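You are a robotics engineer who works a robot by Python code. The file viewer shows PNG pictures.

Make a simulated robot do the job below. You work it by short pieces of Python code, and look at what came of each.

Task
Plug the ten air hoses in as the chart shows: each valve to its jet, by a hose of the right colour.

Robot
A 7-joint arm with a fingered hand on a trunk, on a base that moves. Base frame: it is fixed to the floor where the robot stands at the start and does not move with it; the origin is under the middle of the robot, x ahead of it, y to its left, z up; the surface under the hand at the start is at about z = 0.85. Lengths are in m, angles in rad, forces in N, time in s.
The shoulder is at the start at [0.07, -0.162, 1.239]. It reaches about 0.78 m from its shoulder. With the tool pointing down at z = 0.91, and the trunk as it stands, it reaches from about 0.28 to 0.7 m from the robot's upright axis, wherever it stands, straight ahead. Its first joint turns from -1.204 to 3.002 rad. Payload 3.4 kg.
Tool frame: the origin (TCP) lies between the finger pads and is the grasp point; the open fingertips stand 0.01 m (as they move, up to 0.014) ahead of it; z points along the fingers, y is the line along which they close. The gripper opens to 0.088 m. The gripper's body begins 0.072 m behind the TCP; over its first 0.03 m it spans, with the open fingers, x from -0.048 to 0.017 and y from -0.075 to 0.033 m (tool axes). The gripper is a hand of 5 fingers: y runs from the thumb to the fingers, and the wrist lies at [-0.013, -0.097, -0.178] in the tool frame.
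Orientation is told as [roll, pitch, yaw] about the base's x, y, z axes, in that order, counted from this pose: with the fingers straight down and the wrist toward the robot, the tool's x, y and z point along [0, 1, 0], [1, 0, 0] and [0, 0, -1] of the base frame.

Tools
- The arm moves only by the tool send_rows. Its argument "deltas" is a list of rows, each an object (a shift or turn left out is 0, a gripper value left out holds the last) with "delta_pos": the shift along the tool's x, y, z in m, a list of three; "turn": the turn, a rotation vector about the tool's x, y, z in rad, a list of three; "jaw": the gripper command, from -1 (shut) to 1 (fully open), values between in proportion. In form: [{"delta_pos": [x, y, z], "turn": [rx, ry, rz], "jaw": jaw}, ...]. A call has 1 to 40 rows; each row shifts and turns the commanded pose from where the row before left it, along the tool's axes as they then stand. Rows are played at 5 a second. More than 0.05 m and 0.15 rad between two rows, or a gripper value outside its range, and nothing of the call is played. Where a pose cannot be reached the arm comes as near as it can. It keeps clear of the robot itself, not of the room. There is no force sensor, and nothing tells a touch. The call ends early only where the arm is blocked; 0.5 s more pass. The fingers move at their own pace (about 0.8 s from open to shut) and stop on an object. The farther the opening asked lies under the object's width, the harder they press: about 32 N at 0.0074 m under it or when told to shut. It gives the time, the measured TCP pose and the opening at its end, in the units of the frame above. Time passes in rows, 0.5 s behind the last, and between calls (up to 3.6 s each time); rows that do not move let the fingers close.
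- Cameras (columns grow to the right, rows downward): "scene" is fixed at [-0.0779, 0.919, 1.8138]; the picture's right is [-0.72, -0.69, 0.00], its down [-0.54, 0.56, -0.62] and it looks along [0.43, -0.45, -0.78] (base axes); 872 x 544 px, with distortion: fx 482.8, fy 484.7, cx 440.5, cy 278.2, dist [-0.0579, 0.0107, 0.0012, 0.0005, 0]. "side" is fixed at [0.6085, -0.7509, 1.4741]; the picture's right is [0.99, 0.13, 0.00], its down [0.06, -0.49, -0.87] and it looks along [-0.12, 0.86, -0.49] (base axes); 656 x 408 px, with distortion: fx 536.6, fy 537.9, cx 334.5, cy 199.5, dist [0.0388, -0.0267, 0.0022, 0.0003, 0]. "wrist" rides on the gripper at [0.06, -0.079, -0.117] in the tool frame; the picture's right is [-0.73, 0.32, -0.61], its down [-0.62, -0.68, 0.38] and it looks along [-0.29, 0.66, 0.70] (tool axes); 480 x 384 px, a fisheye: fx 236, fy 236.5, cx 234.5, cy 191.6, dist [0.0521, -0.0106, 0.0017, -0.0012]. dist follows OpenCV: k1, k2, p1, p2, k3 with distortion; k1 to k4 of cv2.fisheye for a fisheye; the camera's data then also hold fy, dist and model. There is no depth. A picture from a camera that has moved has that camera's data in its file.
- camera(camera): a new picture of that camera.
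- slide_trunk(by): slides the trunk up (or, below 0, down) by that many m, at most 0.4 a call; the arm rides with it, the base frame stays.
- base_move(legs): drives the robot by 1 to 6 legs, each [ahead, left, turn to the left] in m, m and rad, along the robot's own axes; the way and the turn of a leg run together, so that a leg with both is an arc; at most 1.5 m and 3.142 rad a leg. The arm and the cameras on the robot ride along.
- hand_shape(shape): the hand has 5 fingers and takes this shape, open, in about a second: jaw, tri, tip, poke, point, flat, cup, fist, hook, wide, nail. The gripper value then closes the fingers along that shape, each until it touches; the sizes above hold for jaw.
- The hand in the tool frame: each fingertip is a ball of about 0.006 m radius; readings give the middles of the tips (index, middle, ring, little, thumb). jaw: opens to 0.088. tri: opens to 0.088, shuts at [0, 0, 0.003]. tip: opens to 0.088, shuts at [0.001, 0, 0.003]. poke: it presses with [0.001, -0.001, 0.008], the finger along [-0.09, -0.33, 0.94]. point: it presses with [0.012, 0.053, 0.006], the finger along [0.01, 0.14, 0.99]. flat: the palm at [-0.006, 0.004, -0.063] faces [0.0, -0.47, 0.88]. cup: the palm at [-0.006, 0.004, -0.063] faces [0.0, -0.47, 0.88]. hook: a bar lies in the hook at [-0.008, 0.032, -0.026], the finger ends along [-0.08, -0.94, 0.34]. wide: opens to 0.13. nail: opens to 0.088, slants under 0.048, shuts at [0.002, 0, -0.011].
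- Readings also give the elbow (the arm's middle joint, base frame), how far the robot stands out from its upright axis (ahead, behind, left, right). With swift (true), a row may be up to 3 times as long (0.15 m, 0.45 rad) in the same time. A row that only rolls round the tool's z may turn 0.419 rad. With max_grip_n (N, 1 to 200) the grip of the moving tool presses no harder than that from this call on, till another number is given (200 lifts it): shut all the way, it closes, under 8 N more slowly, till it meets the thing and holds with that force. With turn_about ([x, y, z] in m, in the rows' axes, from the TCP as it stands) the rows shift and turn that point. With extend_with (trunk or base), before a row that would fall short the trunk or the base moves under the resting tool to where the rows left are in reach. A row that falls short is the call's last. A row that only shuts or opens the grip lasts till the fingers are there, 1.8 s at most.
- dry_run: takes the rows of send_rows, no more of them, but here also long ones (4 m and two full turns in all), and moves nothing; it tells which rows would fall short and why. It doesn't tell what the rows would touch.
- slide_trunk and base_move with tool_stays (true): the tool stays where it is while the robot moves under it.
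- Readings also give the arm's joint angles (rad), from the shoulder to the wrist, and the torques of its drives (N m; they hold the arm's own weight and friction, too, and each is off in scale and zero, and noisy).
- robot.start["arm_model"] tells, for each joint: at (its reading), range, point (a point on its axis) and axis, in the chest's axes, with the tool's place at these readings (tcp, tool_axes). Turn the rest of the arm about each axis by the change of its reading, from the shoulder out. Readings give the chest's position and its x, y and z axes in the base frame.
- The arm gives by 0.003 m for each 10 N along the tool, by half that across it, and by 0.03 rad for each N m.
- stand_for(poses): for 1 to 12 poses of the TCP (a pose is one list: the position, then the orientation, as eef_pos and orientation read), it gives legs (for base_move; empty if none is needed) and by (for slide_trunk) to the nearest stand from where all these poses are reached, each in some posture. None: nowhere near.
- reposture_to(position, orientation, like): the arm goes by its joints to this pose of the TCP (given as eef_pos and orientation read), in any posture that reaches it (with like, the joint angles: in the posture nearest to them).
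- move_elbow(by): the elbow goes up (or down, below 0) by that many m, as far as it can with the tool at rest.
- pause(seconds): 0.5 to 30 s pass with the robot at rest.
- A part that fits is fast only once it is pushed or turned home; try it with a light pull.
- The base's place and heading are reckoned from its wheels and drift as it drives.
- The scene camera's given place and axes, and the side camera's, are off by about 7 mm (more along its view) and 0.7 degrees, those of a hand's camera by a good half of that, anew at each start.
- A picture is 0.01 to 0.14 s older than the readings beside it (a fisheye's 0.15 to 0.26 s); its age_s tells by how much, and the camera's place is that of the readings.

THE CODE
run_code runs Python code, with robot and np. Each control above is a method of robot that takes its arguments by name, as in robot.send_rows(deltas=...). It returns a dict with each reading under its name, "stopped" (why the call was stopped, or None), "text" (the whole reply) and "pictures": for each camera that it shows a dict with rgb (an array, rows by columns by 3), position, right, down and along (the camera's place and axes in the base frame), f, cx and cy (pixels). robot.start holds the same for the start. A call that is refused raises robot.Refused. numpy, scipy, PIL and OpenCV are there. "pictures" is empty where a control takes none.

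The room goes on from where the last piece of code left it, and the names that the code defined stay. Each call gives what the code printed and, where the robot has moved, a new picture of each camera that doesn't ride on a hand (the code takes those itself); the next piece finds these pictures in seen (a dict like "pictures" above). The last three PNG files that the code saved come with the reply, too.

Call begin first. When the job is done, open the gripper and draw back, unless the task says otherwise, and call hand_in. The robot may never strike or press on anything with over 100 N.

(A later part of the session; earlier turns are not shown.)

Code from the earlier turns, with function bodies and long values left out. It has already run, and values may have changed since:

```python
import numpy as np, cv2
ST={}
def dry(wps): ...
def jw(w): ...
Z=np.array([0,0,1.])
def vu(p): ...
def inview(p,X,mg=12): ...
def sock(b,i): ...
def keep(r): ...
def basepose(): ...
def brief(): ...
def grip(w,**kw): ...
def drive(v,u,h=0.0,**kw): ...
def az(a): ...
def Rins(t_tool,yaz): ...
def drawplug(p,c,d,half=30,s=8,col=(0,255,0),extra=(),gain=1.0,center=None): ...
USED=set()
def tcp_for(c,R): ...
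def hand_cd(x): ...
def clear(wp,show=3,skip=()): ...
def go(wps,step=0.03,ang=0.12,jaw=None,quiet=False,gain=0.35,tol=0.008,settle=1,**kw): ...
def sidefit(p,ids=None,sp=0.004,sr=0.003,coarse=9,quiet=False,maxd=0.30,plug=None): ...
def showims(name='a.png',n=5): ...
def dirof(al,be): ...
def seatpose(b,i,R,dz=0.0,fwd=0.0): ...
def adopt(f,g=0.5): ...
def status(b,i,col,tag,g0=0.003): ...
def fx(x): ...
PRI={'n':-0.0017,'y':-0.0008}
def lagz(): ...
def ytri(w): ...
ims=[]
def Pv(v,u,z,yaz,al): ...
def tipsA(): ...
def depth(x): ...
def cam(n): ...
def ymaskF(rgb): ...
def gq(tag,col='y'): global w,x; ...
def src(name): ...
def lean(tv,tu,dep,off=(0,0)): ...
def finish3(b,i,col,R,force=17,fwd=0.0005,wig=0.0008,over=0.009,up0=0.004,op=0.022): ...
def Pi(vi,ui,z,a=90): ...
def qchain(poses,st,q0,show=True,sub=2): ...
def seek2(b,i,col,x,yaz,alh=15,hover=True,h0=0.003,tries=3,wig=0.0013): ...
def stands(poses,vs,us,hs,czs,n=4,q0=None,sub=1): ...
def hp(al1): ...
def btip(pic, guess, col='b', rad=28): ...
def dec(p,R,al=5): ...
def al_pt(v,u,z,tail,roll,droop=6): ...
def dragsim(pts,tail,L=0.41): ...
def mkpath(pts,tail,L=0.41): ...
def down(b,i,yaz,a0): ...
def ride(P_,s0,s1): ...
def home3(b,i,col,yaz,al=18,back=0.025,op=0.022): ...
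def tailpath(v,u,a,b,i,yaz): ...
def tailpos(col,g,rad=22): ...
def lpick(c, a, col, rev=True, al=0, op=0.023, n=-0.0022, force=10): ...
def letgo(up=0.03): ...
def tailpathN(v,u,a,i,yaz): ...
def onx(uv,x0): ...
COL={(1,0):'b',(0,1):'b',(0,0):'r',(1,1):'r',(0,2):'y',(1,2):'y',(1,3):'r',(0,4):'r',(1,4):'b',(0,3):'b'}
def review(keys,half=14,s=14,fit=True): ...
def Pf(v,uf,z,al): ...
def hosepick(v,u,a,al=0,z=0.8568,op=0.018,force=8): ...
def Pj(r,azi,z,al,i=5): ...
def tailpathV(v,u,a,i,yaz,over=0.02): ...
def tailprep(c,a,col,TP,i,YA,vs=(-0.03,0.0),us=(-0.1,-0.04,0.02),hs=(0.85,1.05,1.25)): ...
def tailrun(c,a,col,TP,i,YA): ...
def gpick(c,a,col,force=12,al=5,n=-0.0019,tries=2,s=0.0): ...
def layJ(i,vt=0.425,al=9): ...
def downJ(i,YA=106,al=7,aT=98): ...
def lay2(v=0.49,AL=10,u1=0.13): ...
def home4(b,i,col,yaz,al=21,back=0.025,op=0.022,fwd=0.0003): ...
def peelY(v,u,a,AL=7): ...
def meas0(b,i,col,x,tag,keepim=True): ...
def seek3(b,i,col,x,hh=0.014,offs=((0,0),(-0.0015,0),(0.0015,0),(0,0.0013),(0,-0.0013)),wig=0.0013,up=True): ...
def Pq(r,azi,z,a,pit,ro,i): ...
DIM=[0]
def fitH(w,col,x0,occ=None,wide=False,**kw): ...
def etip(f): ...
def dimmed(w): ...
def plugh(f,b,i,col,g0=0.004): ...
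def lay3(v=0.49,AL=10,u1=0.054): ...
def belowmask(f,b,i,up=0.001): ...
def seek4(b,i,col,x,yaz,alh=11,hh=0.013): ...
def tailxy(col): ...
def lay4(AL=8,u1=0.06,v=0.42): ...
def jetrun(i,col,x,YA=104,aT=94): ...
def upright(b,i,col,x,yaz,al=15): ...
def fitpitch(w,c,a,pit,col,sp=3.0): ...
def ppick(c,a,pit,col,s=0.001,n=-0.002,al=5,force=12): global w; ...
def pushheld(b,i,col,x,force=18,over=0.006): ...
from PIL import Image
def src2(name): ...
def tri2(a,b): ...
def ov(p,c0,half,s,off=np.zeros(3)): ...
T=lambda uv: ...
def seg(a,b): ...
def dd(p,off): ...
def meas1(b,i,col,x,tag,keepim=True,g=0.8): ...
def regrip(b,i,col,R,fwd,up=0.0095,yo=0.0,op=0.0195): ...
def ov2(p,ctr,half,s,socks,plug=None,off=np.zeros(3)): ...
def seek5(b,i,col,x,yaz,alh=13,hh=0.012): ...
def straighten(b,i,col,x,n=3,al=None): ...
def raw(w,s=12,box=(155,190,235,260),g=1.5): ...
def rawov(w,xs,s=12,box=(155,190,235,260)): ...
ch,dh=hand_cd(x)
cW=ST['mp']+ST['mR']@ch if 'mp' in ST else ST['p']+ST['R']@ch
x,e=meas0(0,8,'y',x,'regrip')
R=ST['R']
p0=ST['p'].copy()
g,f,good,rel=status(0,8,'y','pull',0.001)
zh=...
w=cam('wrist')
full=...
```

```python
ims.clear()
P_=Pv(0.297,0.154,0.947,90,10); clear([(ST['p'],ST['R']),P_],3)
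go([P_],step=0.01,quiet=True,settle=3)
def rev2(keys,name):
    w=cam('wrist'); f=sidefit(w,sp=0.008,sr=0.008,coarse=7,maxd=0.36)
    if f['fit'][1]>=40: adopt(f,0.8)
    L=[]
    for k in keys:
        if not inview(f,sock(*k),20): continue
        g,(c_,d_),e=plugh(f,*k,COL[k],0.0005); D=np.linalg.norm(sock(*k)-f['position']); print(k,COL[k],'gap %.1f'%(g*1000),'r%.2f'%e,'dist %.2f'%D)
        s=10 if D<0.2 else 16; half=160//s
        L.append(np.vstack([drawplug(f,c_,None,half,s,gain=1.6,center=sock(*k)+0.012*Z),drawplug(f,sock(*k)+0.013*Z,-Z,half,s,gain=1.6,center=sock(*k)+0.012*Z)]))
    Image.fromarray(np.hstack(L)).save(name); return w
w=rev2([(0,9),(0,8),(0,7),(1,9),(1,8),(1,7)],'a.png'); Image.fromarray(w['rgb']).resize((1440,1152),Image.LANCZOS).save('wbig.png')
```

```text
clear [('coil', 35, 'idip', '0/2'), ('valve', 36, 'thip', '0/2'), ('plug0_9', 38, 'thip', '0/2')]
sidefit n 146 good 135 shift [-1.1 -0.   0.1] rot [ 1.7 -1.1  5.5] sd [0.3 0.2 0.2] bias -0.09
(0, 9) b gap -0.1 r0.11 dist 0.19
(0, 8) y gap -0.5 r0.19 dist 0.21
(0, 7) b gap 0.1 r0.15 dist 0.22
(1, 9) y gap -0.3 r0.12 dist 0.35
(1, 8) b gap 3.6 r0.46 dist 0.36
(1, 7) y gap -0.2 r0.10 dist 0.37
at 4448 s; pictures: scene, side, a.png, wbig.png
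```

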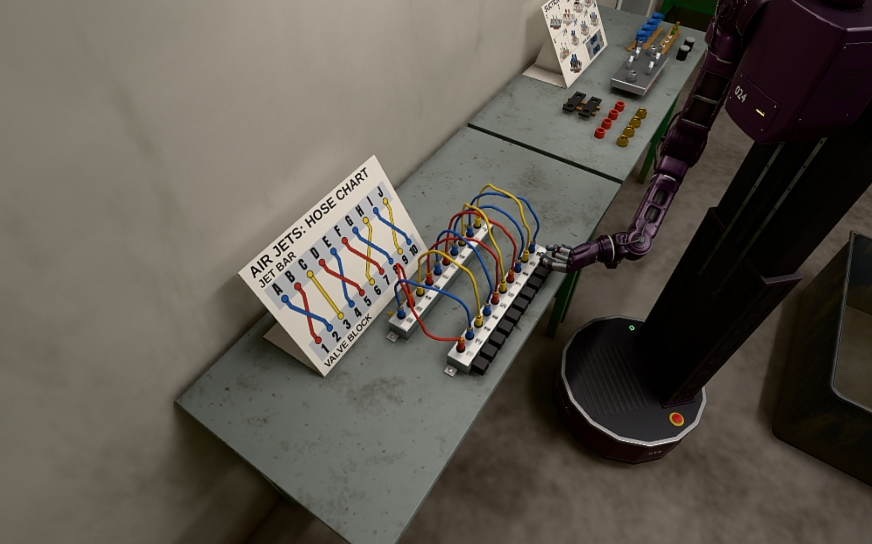

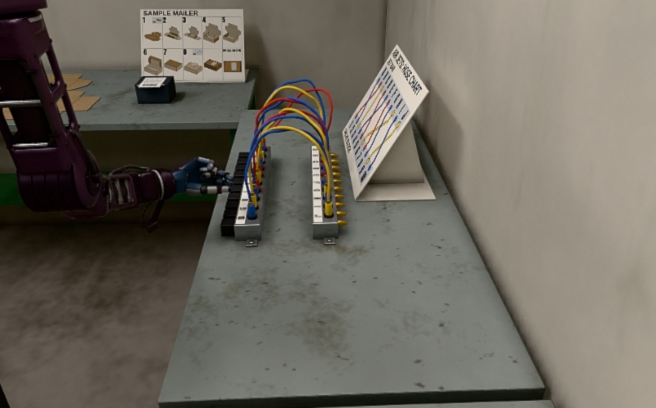

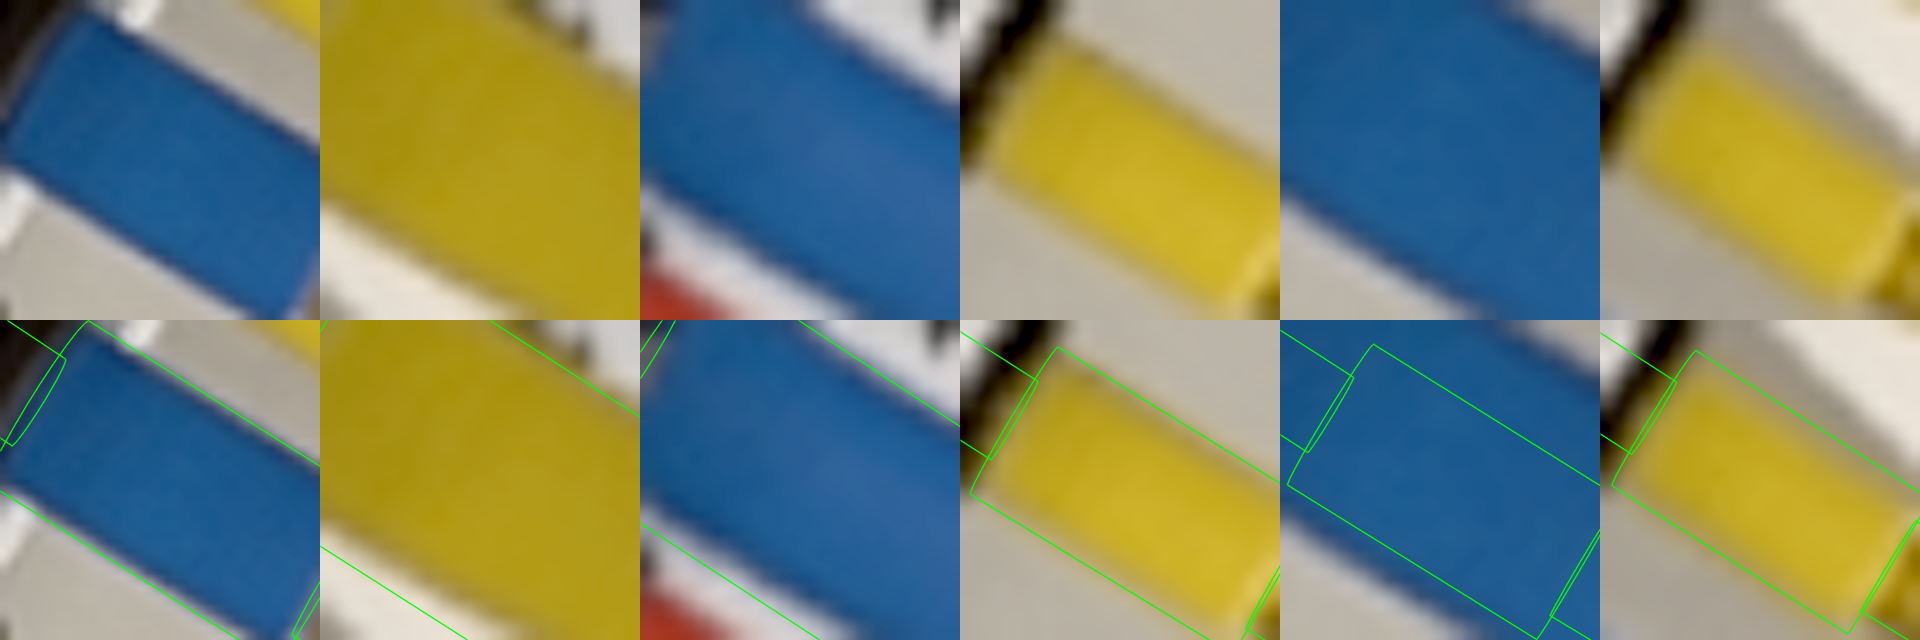

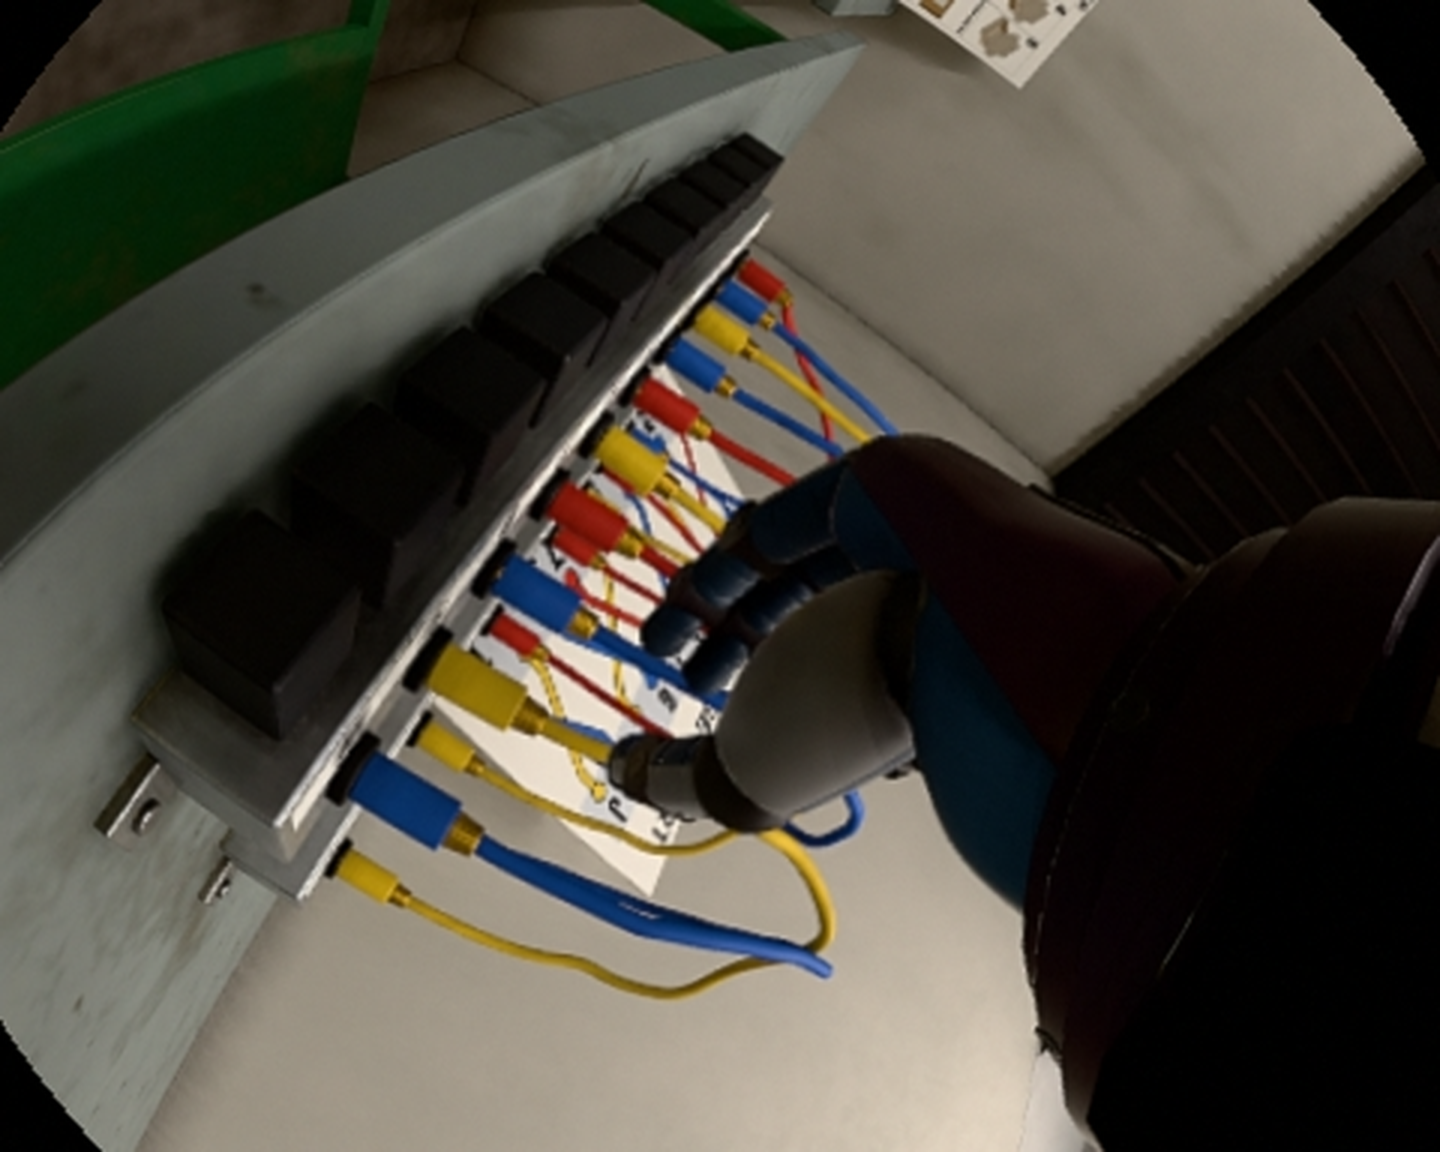

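```python
def rev2(keys,name):
    w=cam('wrist'); f=sidefit(w,sp=0.008,sr=0.008,coarse=9,maxd=0.36)
    if f['fit'][1]>=40: adopt(f,0.8)
    L=[]
    for k in keys:
        if not inview(f,sock(*k),20): continue
        g,(c_,d_),e=plugh(f,*k,COL[k],0.0005); D=np.linalg.norm(sock(*k)-f['position']); print(k,COL[k],'gap %.1f'%(g*1000),'r%.2f'%e,'dist %.2f'%D)
        s=5 if D<0.27 else 8; half=120//s
        L.append(np.vstack([drawplug(f,c_,None,half,s,gain=1.6,center=sock(*k)+0.012*Z),drawplug(f,sock(*k)+0.013*Z,-Z,half,s,gain=1.6,center=sock(*k)+0.012*Z)]))
    Image.fromarray(np.hstack(L)).save(name); return w
b=basepose(); drive(b[0],b[1]+0.10,b[2]); print(vu(ST['p']))
w=rev2([(0,6),(0,5),(0,4),(1,8),(1,7),(1,6),(1,5),(1,4)],'a.png'); Image.fromarray(w['rgb']).resize((1440,1152),Image.LANCZOS).save('wbig.png')
```

```text
drive t4450 vuz[0.2922, 0.2538, 0.9479] w0.0180 q[0.0, 0.04, -0.83, 1.15, -1.71, -0.93, 0.56] elb[0.11, -0.06, 1.13] base[-0.051, -0.015, 0.751] cz1.438 
[0.2922 0.2538 0.9479]
sidefit n 224 good 211 shift [ 0.9  1.6 -1. ] rot [-0.9 -1.6  6.1] sd [0.2 0.1 0.1] bias -0.07
(0, 6) r gap -0.1 r0.22 dist 0.20
(0, 5) y gap 0.8 r0.23 dist 0.21
(0, 4) r gap -0.1 r0.16 dist 0.23
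(1, 8) b gap -0.0 r0.46 dist 0.35
(1, 7) y gap -0.4 r0.22 dist 0.35
(1, 6) b gap -0.4 r0.33 dist 0.35
(1, 5) r gap -0.2 r0.37 dist 0.36
(1, 4) b gap 0.7 r0.25 dist 0.37
at 4450 s; pictures: scene, side, a.png, wbig.png
```

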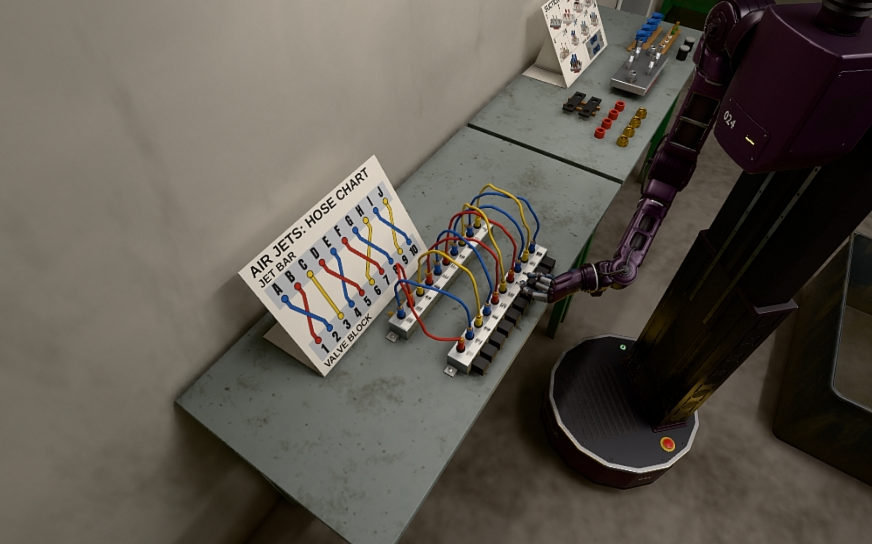

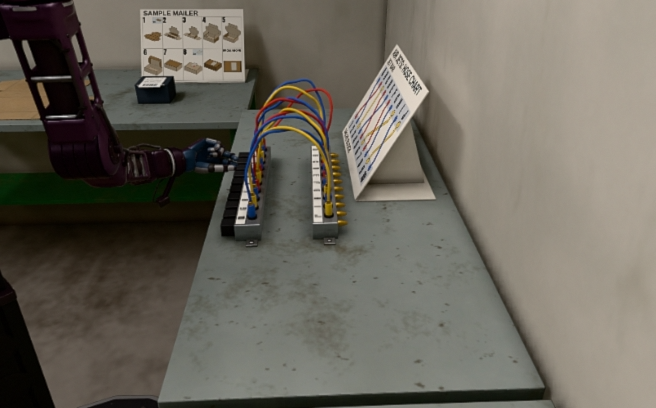

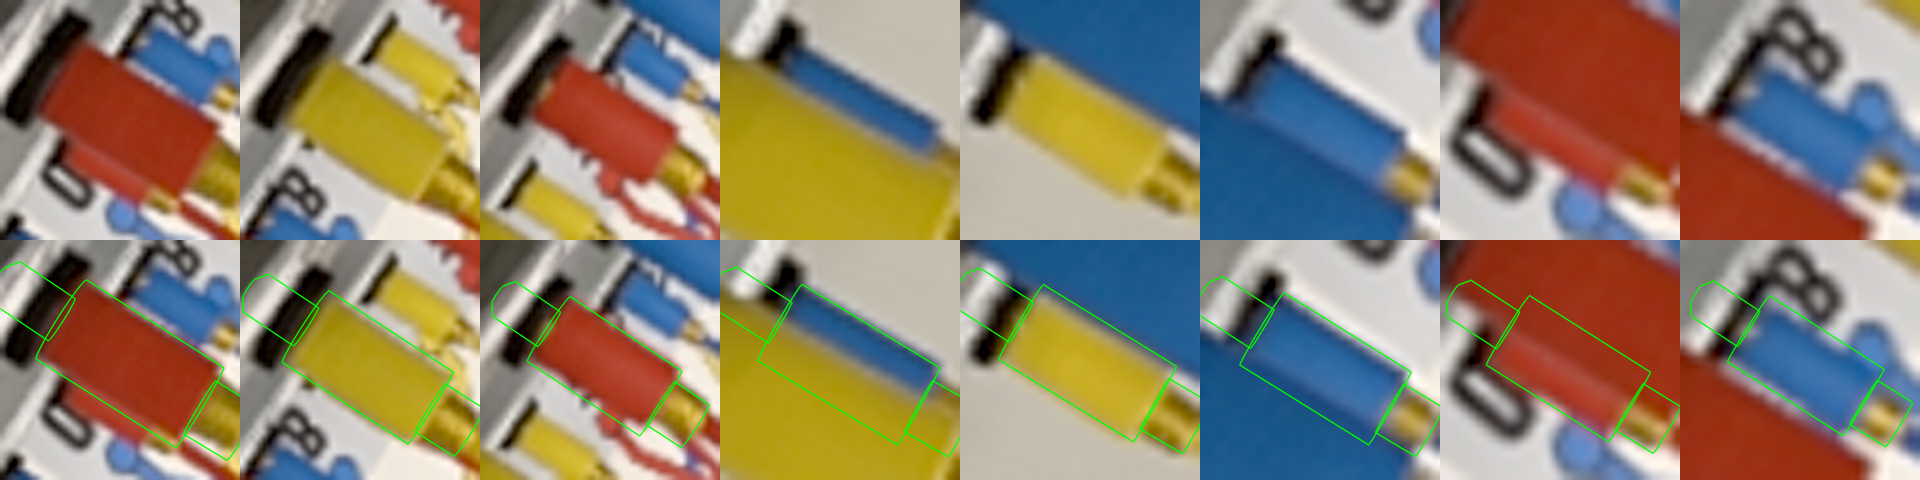

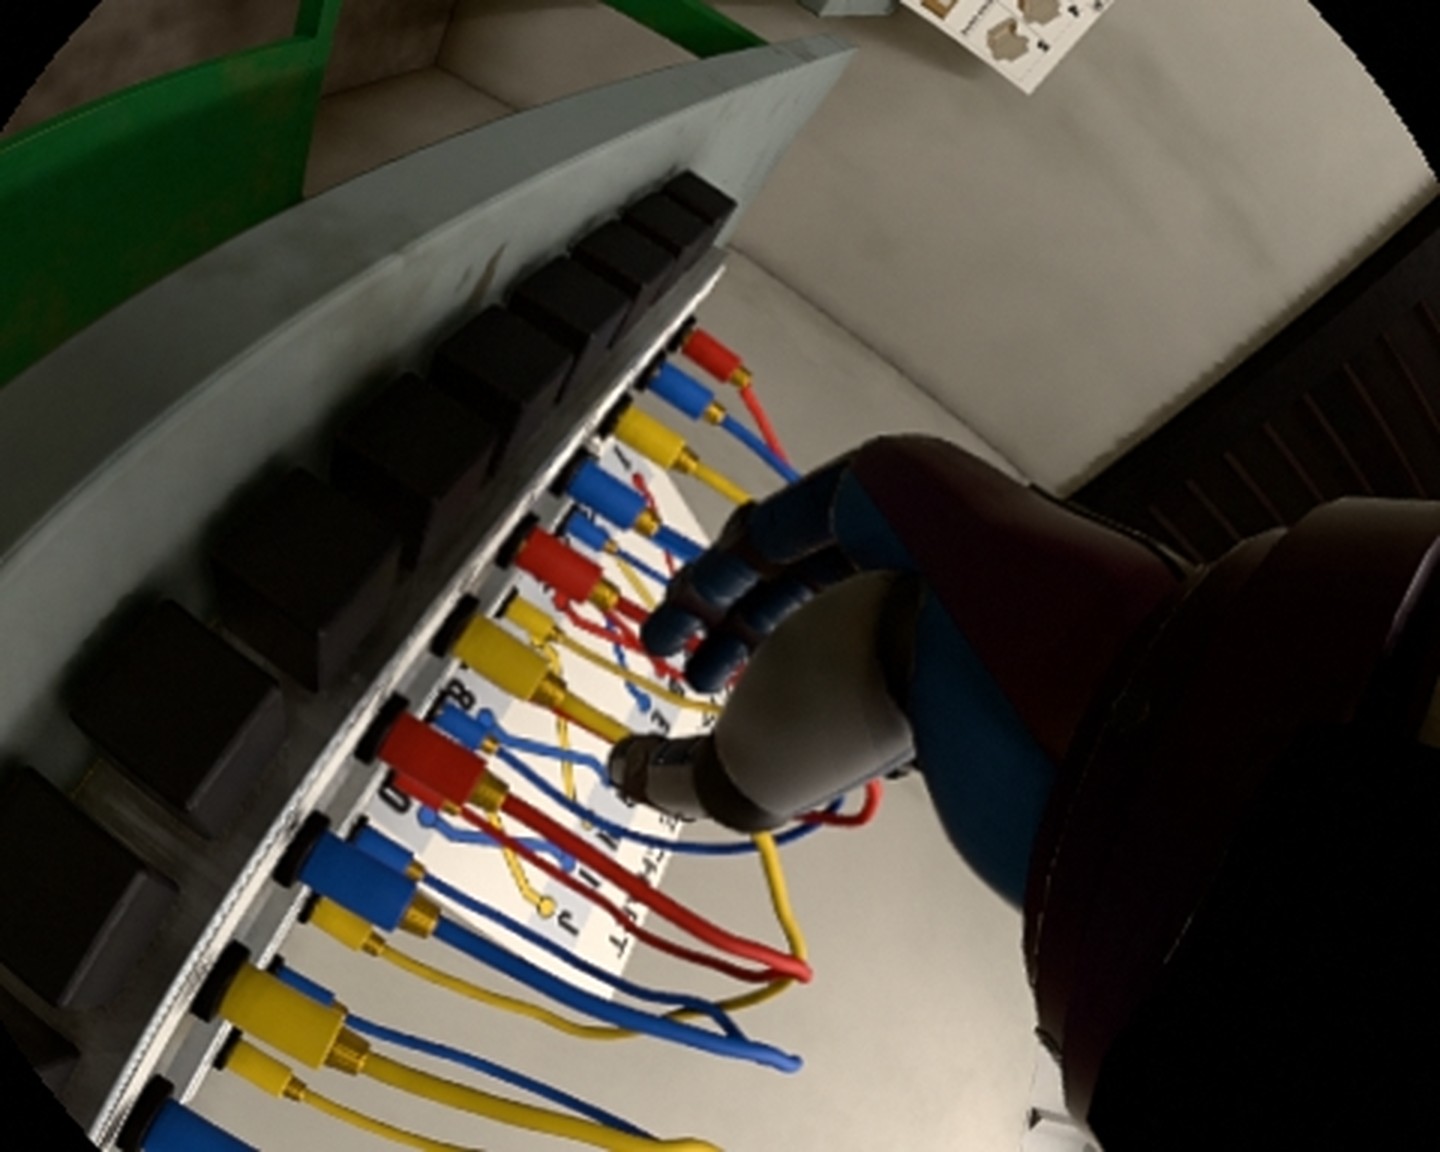

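```python
def retest(b,i,col,yaz=91,push=True):
    R=Rins(dirof(np.radians(19),0),yaz); zh=R[:,2]*[1,1,0]; zh/=np.linalg.norm(zh)
    if abs(ST['r']['grip_width']-0.0185)>0.003: grip(0.0185)
    P1=seatpose(b,i,R,0.012,-0.035); P2=seatpose(b,i,R,0.005,-0.014)
    t=dry([P1,P2,seatpose(b,i,R,-0.004,0.002)]); assert t.startswith('every'),t
    go([P1,P2],step=0.008,quiet=True,settle=3)
    f=sidefit(cam('wrist'),coarse=3,maxd=0.3,sr=0.006,quiet=True); assert f['fit'][1]>40; adopt(f,0.9)
    go([seatpose(b,i,R,0.0045,0.0006)],step=0.004,quiet=True,gain=0,settle=3)
    g,f,good,rel=status(b,i,col,'open',0.001)
    keep(robot.send_rows(deltas=[{'jaw':-1},{'jaw':-1},{}],max_grip_n=7)); ST['tau0']=np.array(ST['r']['joint torques'])
    w=cam('wrist'); PRI['n']=-0.001; PRI['y']=ytri(w)/1000+0.0003; PRI['be']=-0.03
    x=fitH(w,col,np.array([0.004,-0.001,PRI['y'],np.radians(18),-0.03]),occ=belowmask(w,b,i),wide=True,sn=0.002); print('  ',fx(x),depth(x),tipsA()[[0,1,4]].tolist())
    p0=ST['p'].copy(); l0=lagz()
    if push:
        go([(p0-0.008*k/5*Z+(0.0008*az(135*k) if 1<k<5 else 0),R) for k in range(6)],step=0.004,quiet=True,gain=0,max_grip_n=18,settle=3); g,f,good,rel=status(b,i,col,'push lag %.1f'%((lagz()-l0)*1000),0.001)
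    p1=ST['p']+max(lagz()-l0,0)*Z
    go([(p1,R),(p1+0.009*Z,R)],step=0.003,quiet=True,gain=0,max_grip_n=12,settle=3); g,f,good,rel=status(b,i,col,'pull lag %.1f'%((lagz()-l0)*1000),0.001)
    go([(p1+0.004*Z,R)],step=0.003,quiet=True,gain=0,settle=1)
    if g<0.0015:
        keep(robot.send_rows(deltas=[{'jaw':jw(0.014)},{'jaw':jw(0.0185)},{}],max_grip_n=12))
        go([(ST['p']-0.01*zh+0.004*Z,R),(ST['p']-0.04*zh+0.014*Z,R)],step=0.008,quiet=True,settle=3); DIM[0]=0; g=status(b,i,col,'free',0.0)[0]
    return g
ims.clear(); DIM[0]=0
g=retest(0,5,'y'); showims('a.png'); print(brief())
```

```text
open t4453.1 gap 1.2 r0.21 brass 191 rel [4.6 1.5 0.2] F [1. 2. 0.] [[8.2, 15.8, 4.0], [-0.1, -16.9, 3.3]] 76
   [ 4.6 -1.1 -0.1] [11.  -1.4] [-0.1  1.3 -0.5] [[7.9, 10.5, 3.9], [-7.8, 11.2, 2.3], [0.3, -12.0, 2.0]]
   push lag 4.2 t4456.7 gap -0.4 r0.23 brass 205 rel [ 2.8 -0.6 -0.3] F [-0.  0. -9.] [[7.2, 10.3, 1.9], [-3.0, -10.6, 1.3]] 67
   pull lag -1.4 t4458.6 gap 0.1 r0.20 brass 204 rel [8.8 0.4 1.4] F [1. 2. 6.] [[9.0, 11.1, 4.0], [3.4, -11.4, 2.2]] 74
   free t4463.0 gap -0.1 r0.18 brass 164 rel [ 7.   1.7 41.9] F [-3.  0.  1.] [[7.0, 17.0, 3.7], [-0.2, -15.8, 1.8]] 76
t4463 vuz[0.3034, 0.2667, 0.9301] w0.0187 q[0.03, 0.04, -0.78, 1.17, -1.55, -0.79, 0.52] elb[0.12, -0.06, 1.13] base[-0.05, -0.014, 0.751] cz1.438
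at 4463 s; pictures: scene, side, a.png
```

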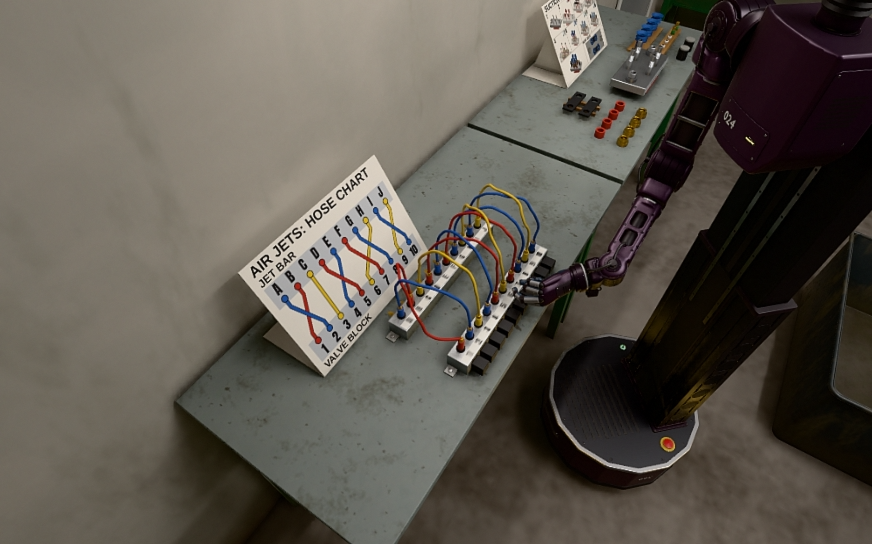

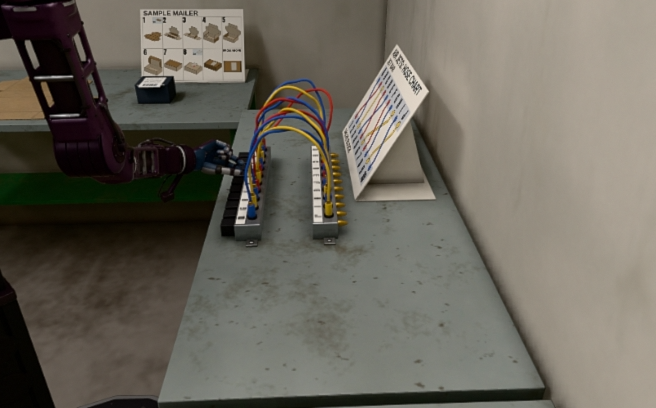

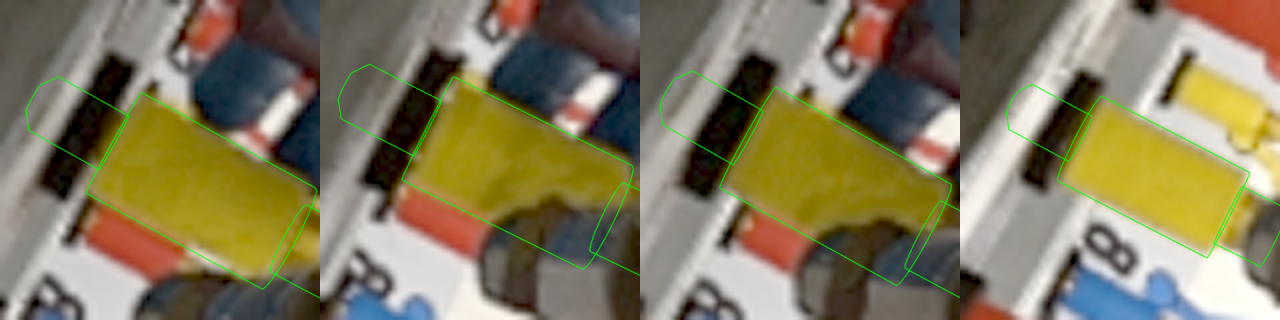

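```python
REV=[]; RW=[]
def occluded(f,k):
    # another plug in front, within the silhouette
    o=f['position']; t=(sock(*k)-o)[:2]; D=np.linalg.norm(t); t/=D
    for k2 in COL:
        if k2==k: continue
        s=(sock(*k2)-o)[:2]; d=s@t
        if d<=0: continue
        lat=abs(s[0]*t[1]-s[1]*t[0])/d
        if lat<0.0085/d+0.0085/D and (d<D or COL[k2]==COL[k]): return True
    return False
def sweep(us,yaz=100,z=0.95,al=10,v=0.297):
    for u_ in us:
        P_=Pv(v,u_,z,yaz,al); assert clear([(ST['p'],ST['R']),P_],0)>0.015
        go([P_],step=0.012,quiet=True,settle=3)
        w=cam('wrist'); f=sidefit(w,sp=0.006,sr=0.008,coarse=6,maxd=0.38,quiet=True)
        if f['fit'][1]<60: print('weak',u_,f['fit']); continue
        adopt(f,0.6); RW.append(f)
        for k in sorted(COL):
            D=np.linalg.norm(sock(*k)-f['position'])
            if D>0.40 or not inview(f,sock(*k)+0.03*Z,25) or not inview(f,sock(*k),25) or occluded(f,k): continue
            g,_,e=plugh(f,*k,COL[k],0.0005); REV.append((k,g*1000,e,D,len(RW)-1))
def table():
    for k in sorted(COL):
        L=[r for r in REV if r[0]==k and r[2]<0.2]
        if L: print(k,COL[k],len(L),'median %.2f'%np.median([r[1] for r in L]),[round(r[1],1) for r in L])
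        else: print(k,COL[k],'-',[(round(r[1],1),round(r[2],2)) for r in REV if r[0]==k])
us=[0.262,0.25,0.238,0.226,0.214,0.202,0.19]
print(dry([Pv(0.297,u_,0.95,100,10) for u_ in us]).split('fingertips')[0])
sweep(us); table()
```

```text
every row is in reach

(0, 0) r 5 median 2.04 [np.float64(2.0), np.float64(2.0), np.float64(2.2), np.float64(1.9), np.float64(2.2)]
(0, 1) b 7 median 0.03 [np.float64(-0.0), np.float64(-0.0), np.float64(0.2), np.float64(0.0), np.float64(0.1), np.float64(-0.0), np.float64(0.0)]
(0, 2) y 7 median -0.02 [np.float64(-0.0), np.float64(0.2), np.float64(-0.1), np.float64(0.0), np.float64(-0.1), np.float64(0.2), np.float64(-0.1)]
(0, 3) b 7 median -0.13 [np.float64(-0.1), np.float64(-0.2), np.float64(-0.1), np.float64(-0.0), np.float64(-0.1), np.float64(-0.1), np.float64(-0.1)]
(0, 4) r 6 median 0.09 [np.float64(-0.1), np.float64(0.1), np.float64(0.1), np.float64(0.0), np.float64(0.1), np.float64(0.1)]
(0, 5) y 3 median 0.35 [np.float64(0.3), np.float64(0.6), np.float64(0.3)]
(0, 6) r 2 median -0.17 [np.float64(-0.2), np.float64(-0.2)]
(0, 7) b 2 median -0.14 [np.float64(-0.1), np.float64(-0.2)]
(0, 8) y 1 median -0.39 [np.float64(-0.4)]
(0, 9) b 1 median -0.31 [np.float64(-0.3)]
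(1, 0) b - []
(1, 1) r - []
(1, 2) y - []
(1, 3) r 1 median 0.54 [np.float64(0.5)]
(1, 4) b - [(np.float64(0.5), 0.2)]
(1, 5) r 2 median -0.53 [np.float64(-0.5), np.float64(-0.6)]
(1, 6) b 1 median -0.59 [np.float64(-0.6)]
(1, 7) y 2 median -0.32 [np.float64(-0.2), np.float64(-0.4)]
(1, 8) b 2 median -0.05 [np.float64(-0.1), np.float64(-0.0)]
(1, 9) y 1 median -0.44 [np.float64(-0.4)]
at 4470 s; pictures: scene, side
```

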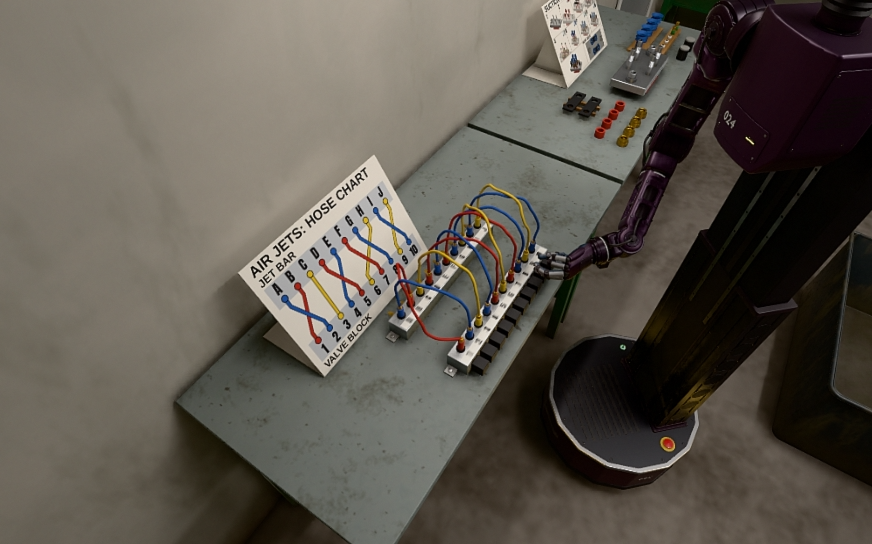

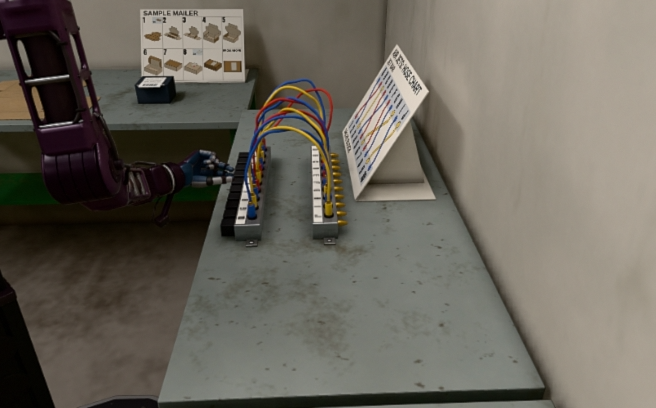

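```python
b=basepose(); drive(b[0],b[1]+0.15,b[2])
us=[0.346,0.334,0.322,0.31,0.298,0.286,0.274]
print(dry([Pv(0.297,u_,0.95,100,10) for u_ in us]).split('fingertips')[0])
sweep(us)
b=basepose(); drive(b[0],b[1]+0.17,b[2])
us=[0.442,0.43,0.418,0.406,0.394,0.382,0.37,0.358]
print(dry([Pv(0.297,u_,0.95,100,10) for u_ in us]).split('fingertips')[0])
sweep(us)
def table():
    for k in sorted(COL):
        L=[r for r in REV if r[0]==k and r[2]<0.22]
        if L: print(k,COL[k],len(L),'median %.2f'%np.median([r[1] for r in L]),' '.join('%.1f'%r[1] for r in L))
        else: print(k,COL[k],'-',' '.join('%.1f/%.2f'%(r[1],r[2]) for r in REV if r[0]==k))
table()
Image.fromarray(RW[-8]['rgb']).resize((1440,1152),Image.LANCZOS).save('wbig.png')
```

```text
drive t4472 vuz[0.2917, 0.3434, 0.9511] w0.0186 q[-0.12, 0.31, -0.88, 1.42, -1.72, -0.82, 0.62] elb[0.14, -0.0, 1.14] base[-0.055, 0.135, 0.749] cz1.440 
every row is in reach

drive t4481 vuz[0.2972, 0.4386, 0.9513] w0.0186 q[-0.24, 0.47, -0.89, 1.53, -1.76, -0.88, 0.72] elb[0.16, 0.11, 1.16] base[-0.047, 0.301, 0.748] cz1.438 
every row is in reach

(0, 0) r 20 median 1.81 2.0 2.0 2.2 1.9 2.2 1.9 1.8 1.7 1.8 1.8 2.0 2.2 1.8 1.8 1.6 1.8 1.6 1.7 1.7 1.8
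(0, 1) b 22 median -0.05 -0.0 -0.0 0.2 0.0 0.1 -0.0 0.0 -0.1 -0.0 -0.1 -0.1 0.0 0.1 -0.0 -0.3 -0.2 -0.2 -0.1 -0.3 -0.3 -0.3 -0.1
(0, 2) y 22 median -0.07 -0.0 0.2 -0.1 0.0 -0.1 0.2 -0.1 -0.3 -0.4 -0.0 -0.2 -0.0 0.1 0.1 0.1 -0.2 -0.3 -0.2 0.0 -0.2 -0.2 -0.3
(0, 3) b 16 median -0.16 -0.1 -0.2 -0.1 -0.0 -0.1 -0.1 -0.1 -0.2 -0.3 -0.3 -0.1 -0.2 -0.2 -0.2 -0.2 -0.2
(0, 4) r 10 median 0.07 -0.1 0.1 0.1 0.0 0.1 0.1 0.1 -0.1 0.1 -0.0
(0, 5) y 8 median 0.15 0.3 0.6 0.3 0.0 0.1 0.2 0.1 -0.2
(0, 6) r 2 median -0.17 -0.2 -0.2
(0, 7) b 2 median -0.14 -0.1 -0.2
(0, 8) y 2 median -0.21 -0.0 -0.4
(0, 9) b 1 median -0.31 -0.3
(1, 0) b 1 median 0.10 0.1
(1, 1) r 2 median -0.02 -0.0 -0.0
(1, 2) y 1 median -0.71 -0.7
(1, 3) r 4 median 0.22 0.5 -0.1 0.2 0.2
(1, 4) b 4 median 0.15 0.5 0.2 -0.0 0.1
(1, 5) r 4 median -0.48 -0.5 -0.6 -0.4 -0.4
(1, 6) b 3 median -0.55 -0.6 -0.4 -0.6
(1, 7) y 3 median -0.33 -0.2 -0.3 -0.4
(1, 8) b 2 median -0.05 -0.1 -0.0
(1, 9) y 1 median -0.44 -0.4
at 4489 s; pictures: scene, side, wbig.png
```

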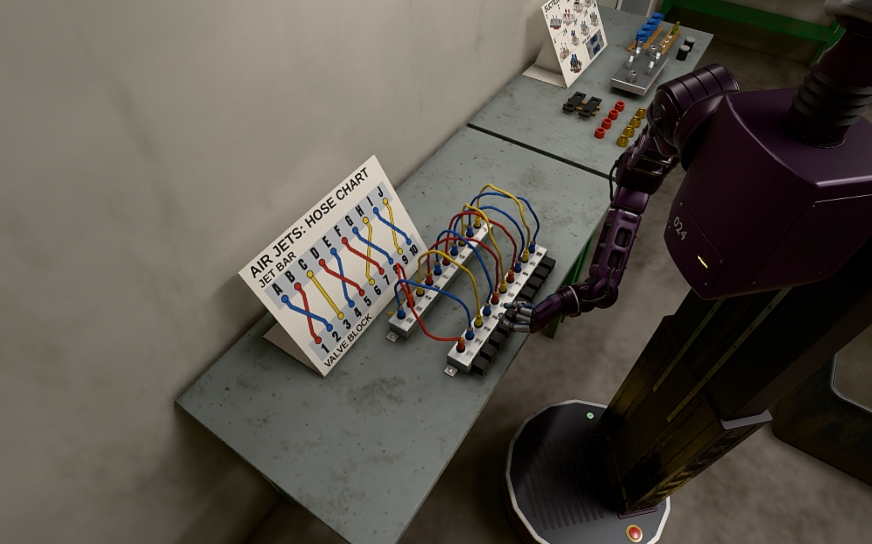

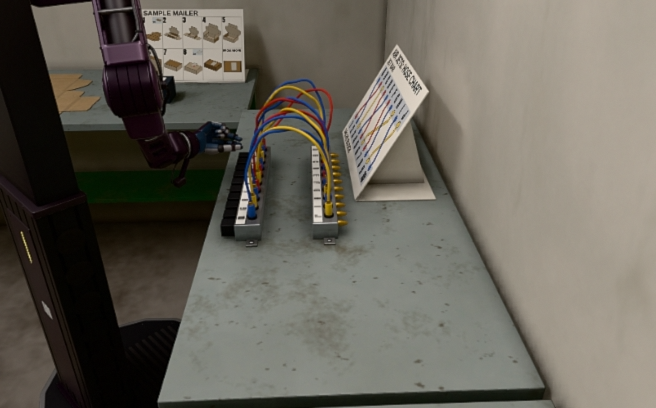

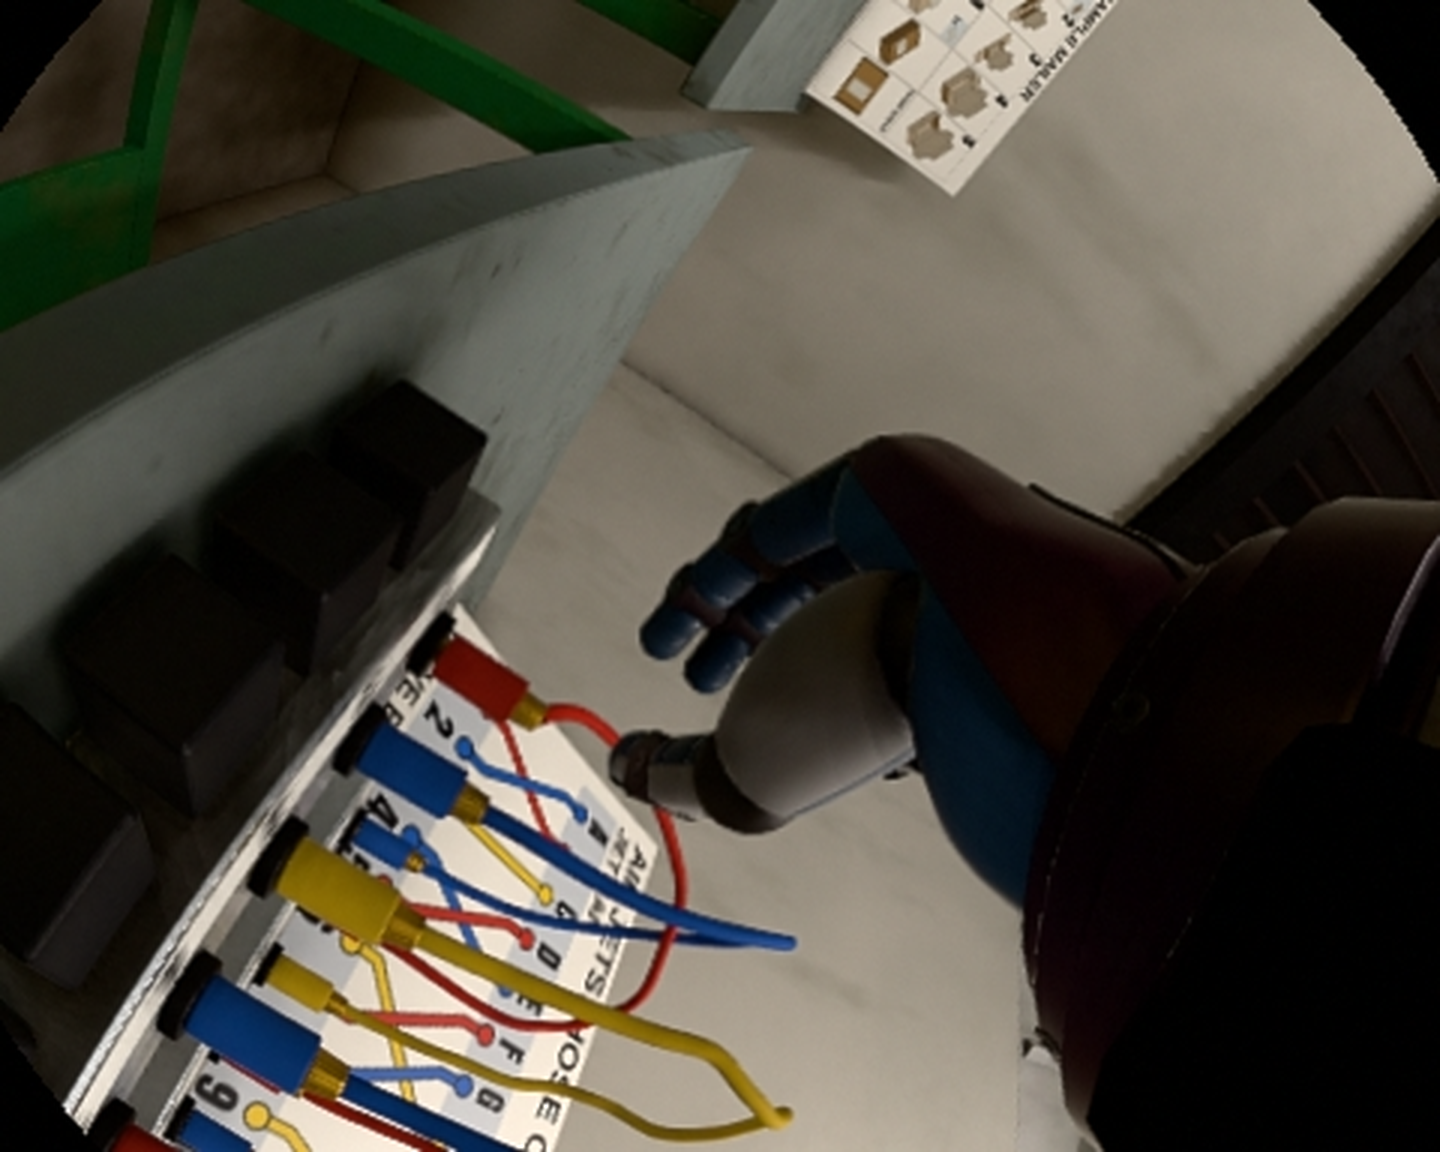

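```python
go([Pv(0.297,0.44,0.945,95,15)],step=0.015,quiet=True)
drive(-0.05,0.195,0.75,tool_stays=True)
f=sidefit(cam('wrist'),sp=0.008,sr=0.008,coarse=8,maxd=0.38); adopt(f,0.9)
R=Rins(dirof(np.radians(19),0),91)
go([seatpose(0,0,R,0.012,-0.035),seatpose(0,0,R,0.005,-0.018)],step=0.008,quiet=True,settle=3)
w=cam('wrist'); f=sidefit(w,coarse=3,maxd=0.38,sr=0.006); f1=sidefit(w,coarse=3,maxd=0.3,sr=0.006)
ims.clear(); r_=status(0,0,'r','look',0.002)
Image.fromarray(raw(w,12,(135,180,235,260))).save('b.png'); showims('a.png'); print(brief())
```

```text
drive t4493 vuz[0.2951, 0.4432, 0.9485] w0.0186 q[-0.06, 0.18, -0.84, 1.36, -1.58, -0.8, 0.5] elb[0.13, 0.1, 1.13] base[-0.054, 0.198, 0.753] cz1.438 
sidefit n 124 good 106 shift [-2.1 -1.7 -2. ] rot [ 0.6 -0.   6.8] sd [0.3 0.3 0.2] bias 0.01
sidefit n 105 good 91 shift [ 0.2  0.9 -0.2] rot [ 1.  -0.3  8.4] sd [0.4 0.2 0.2] bias -0.06
sidefit n 54 good 50 shift [ 0.1  1.  -0.2] rot [ 1.7 -0.6  4. ] sd [0.5 0.3 0.2] bias 0.05
   look t4496.1 gap 1.9 r0.20 brass 22 rel [-1.7 -1.2 18.3] F [-1.  1.  0.] [[7.0, 17.0, 3.7], [-0.2, -15.8, 1.8]] 44
t4496 vuz[0.3228, 0.4587, 0.916] w0.0186 q[0.05, 0.1, -0.81, 1.14, -1.55, -0.78, 0.61] elb[0.14, 0.14, 1.13] base[-0.056, 0.197, 0.753] cz1.438
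at 4496 s; pictures: scene, side, b.png, a.png
```

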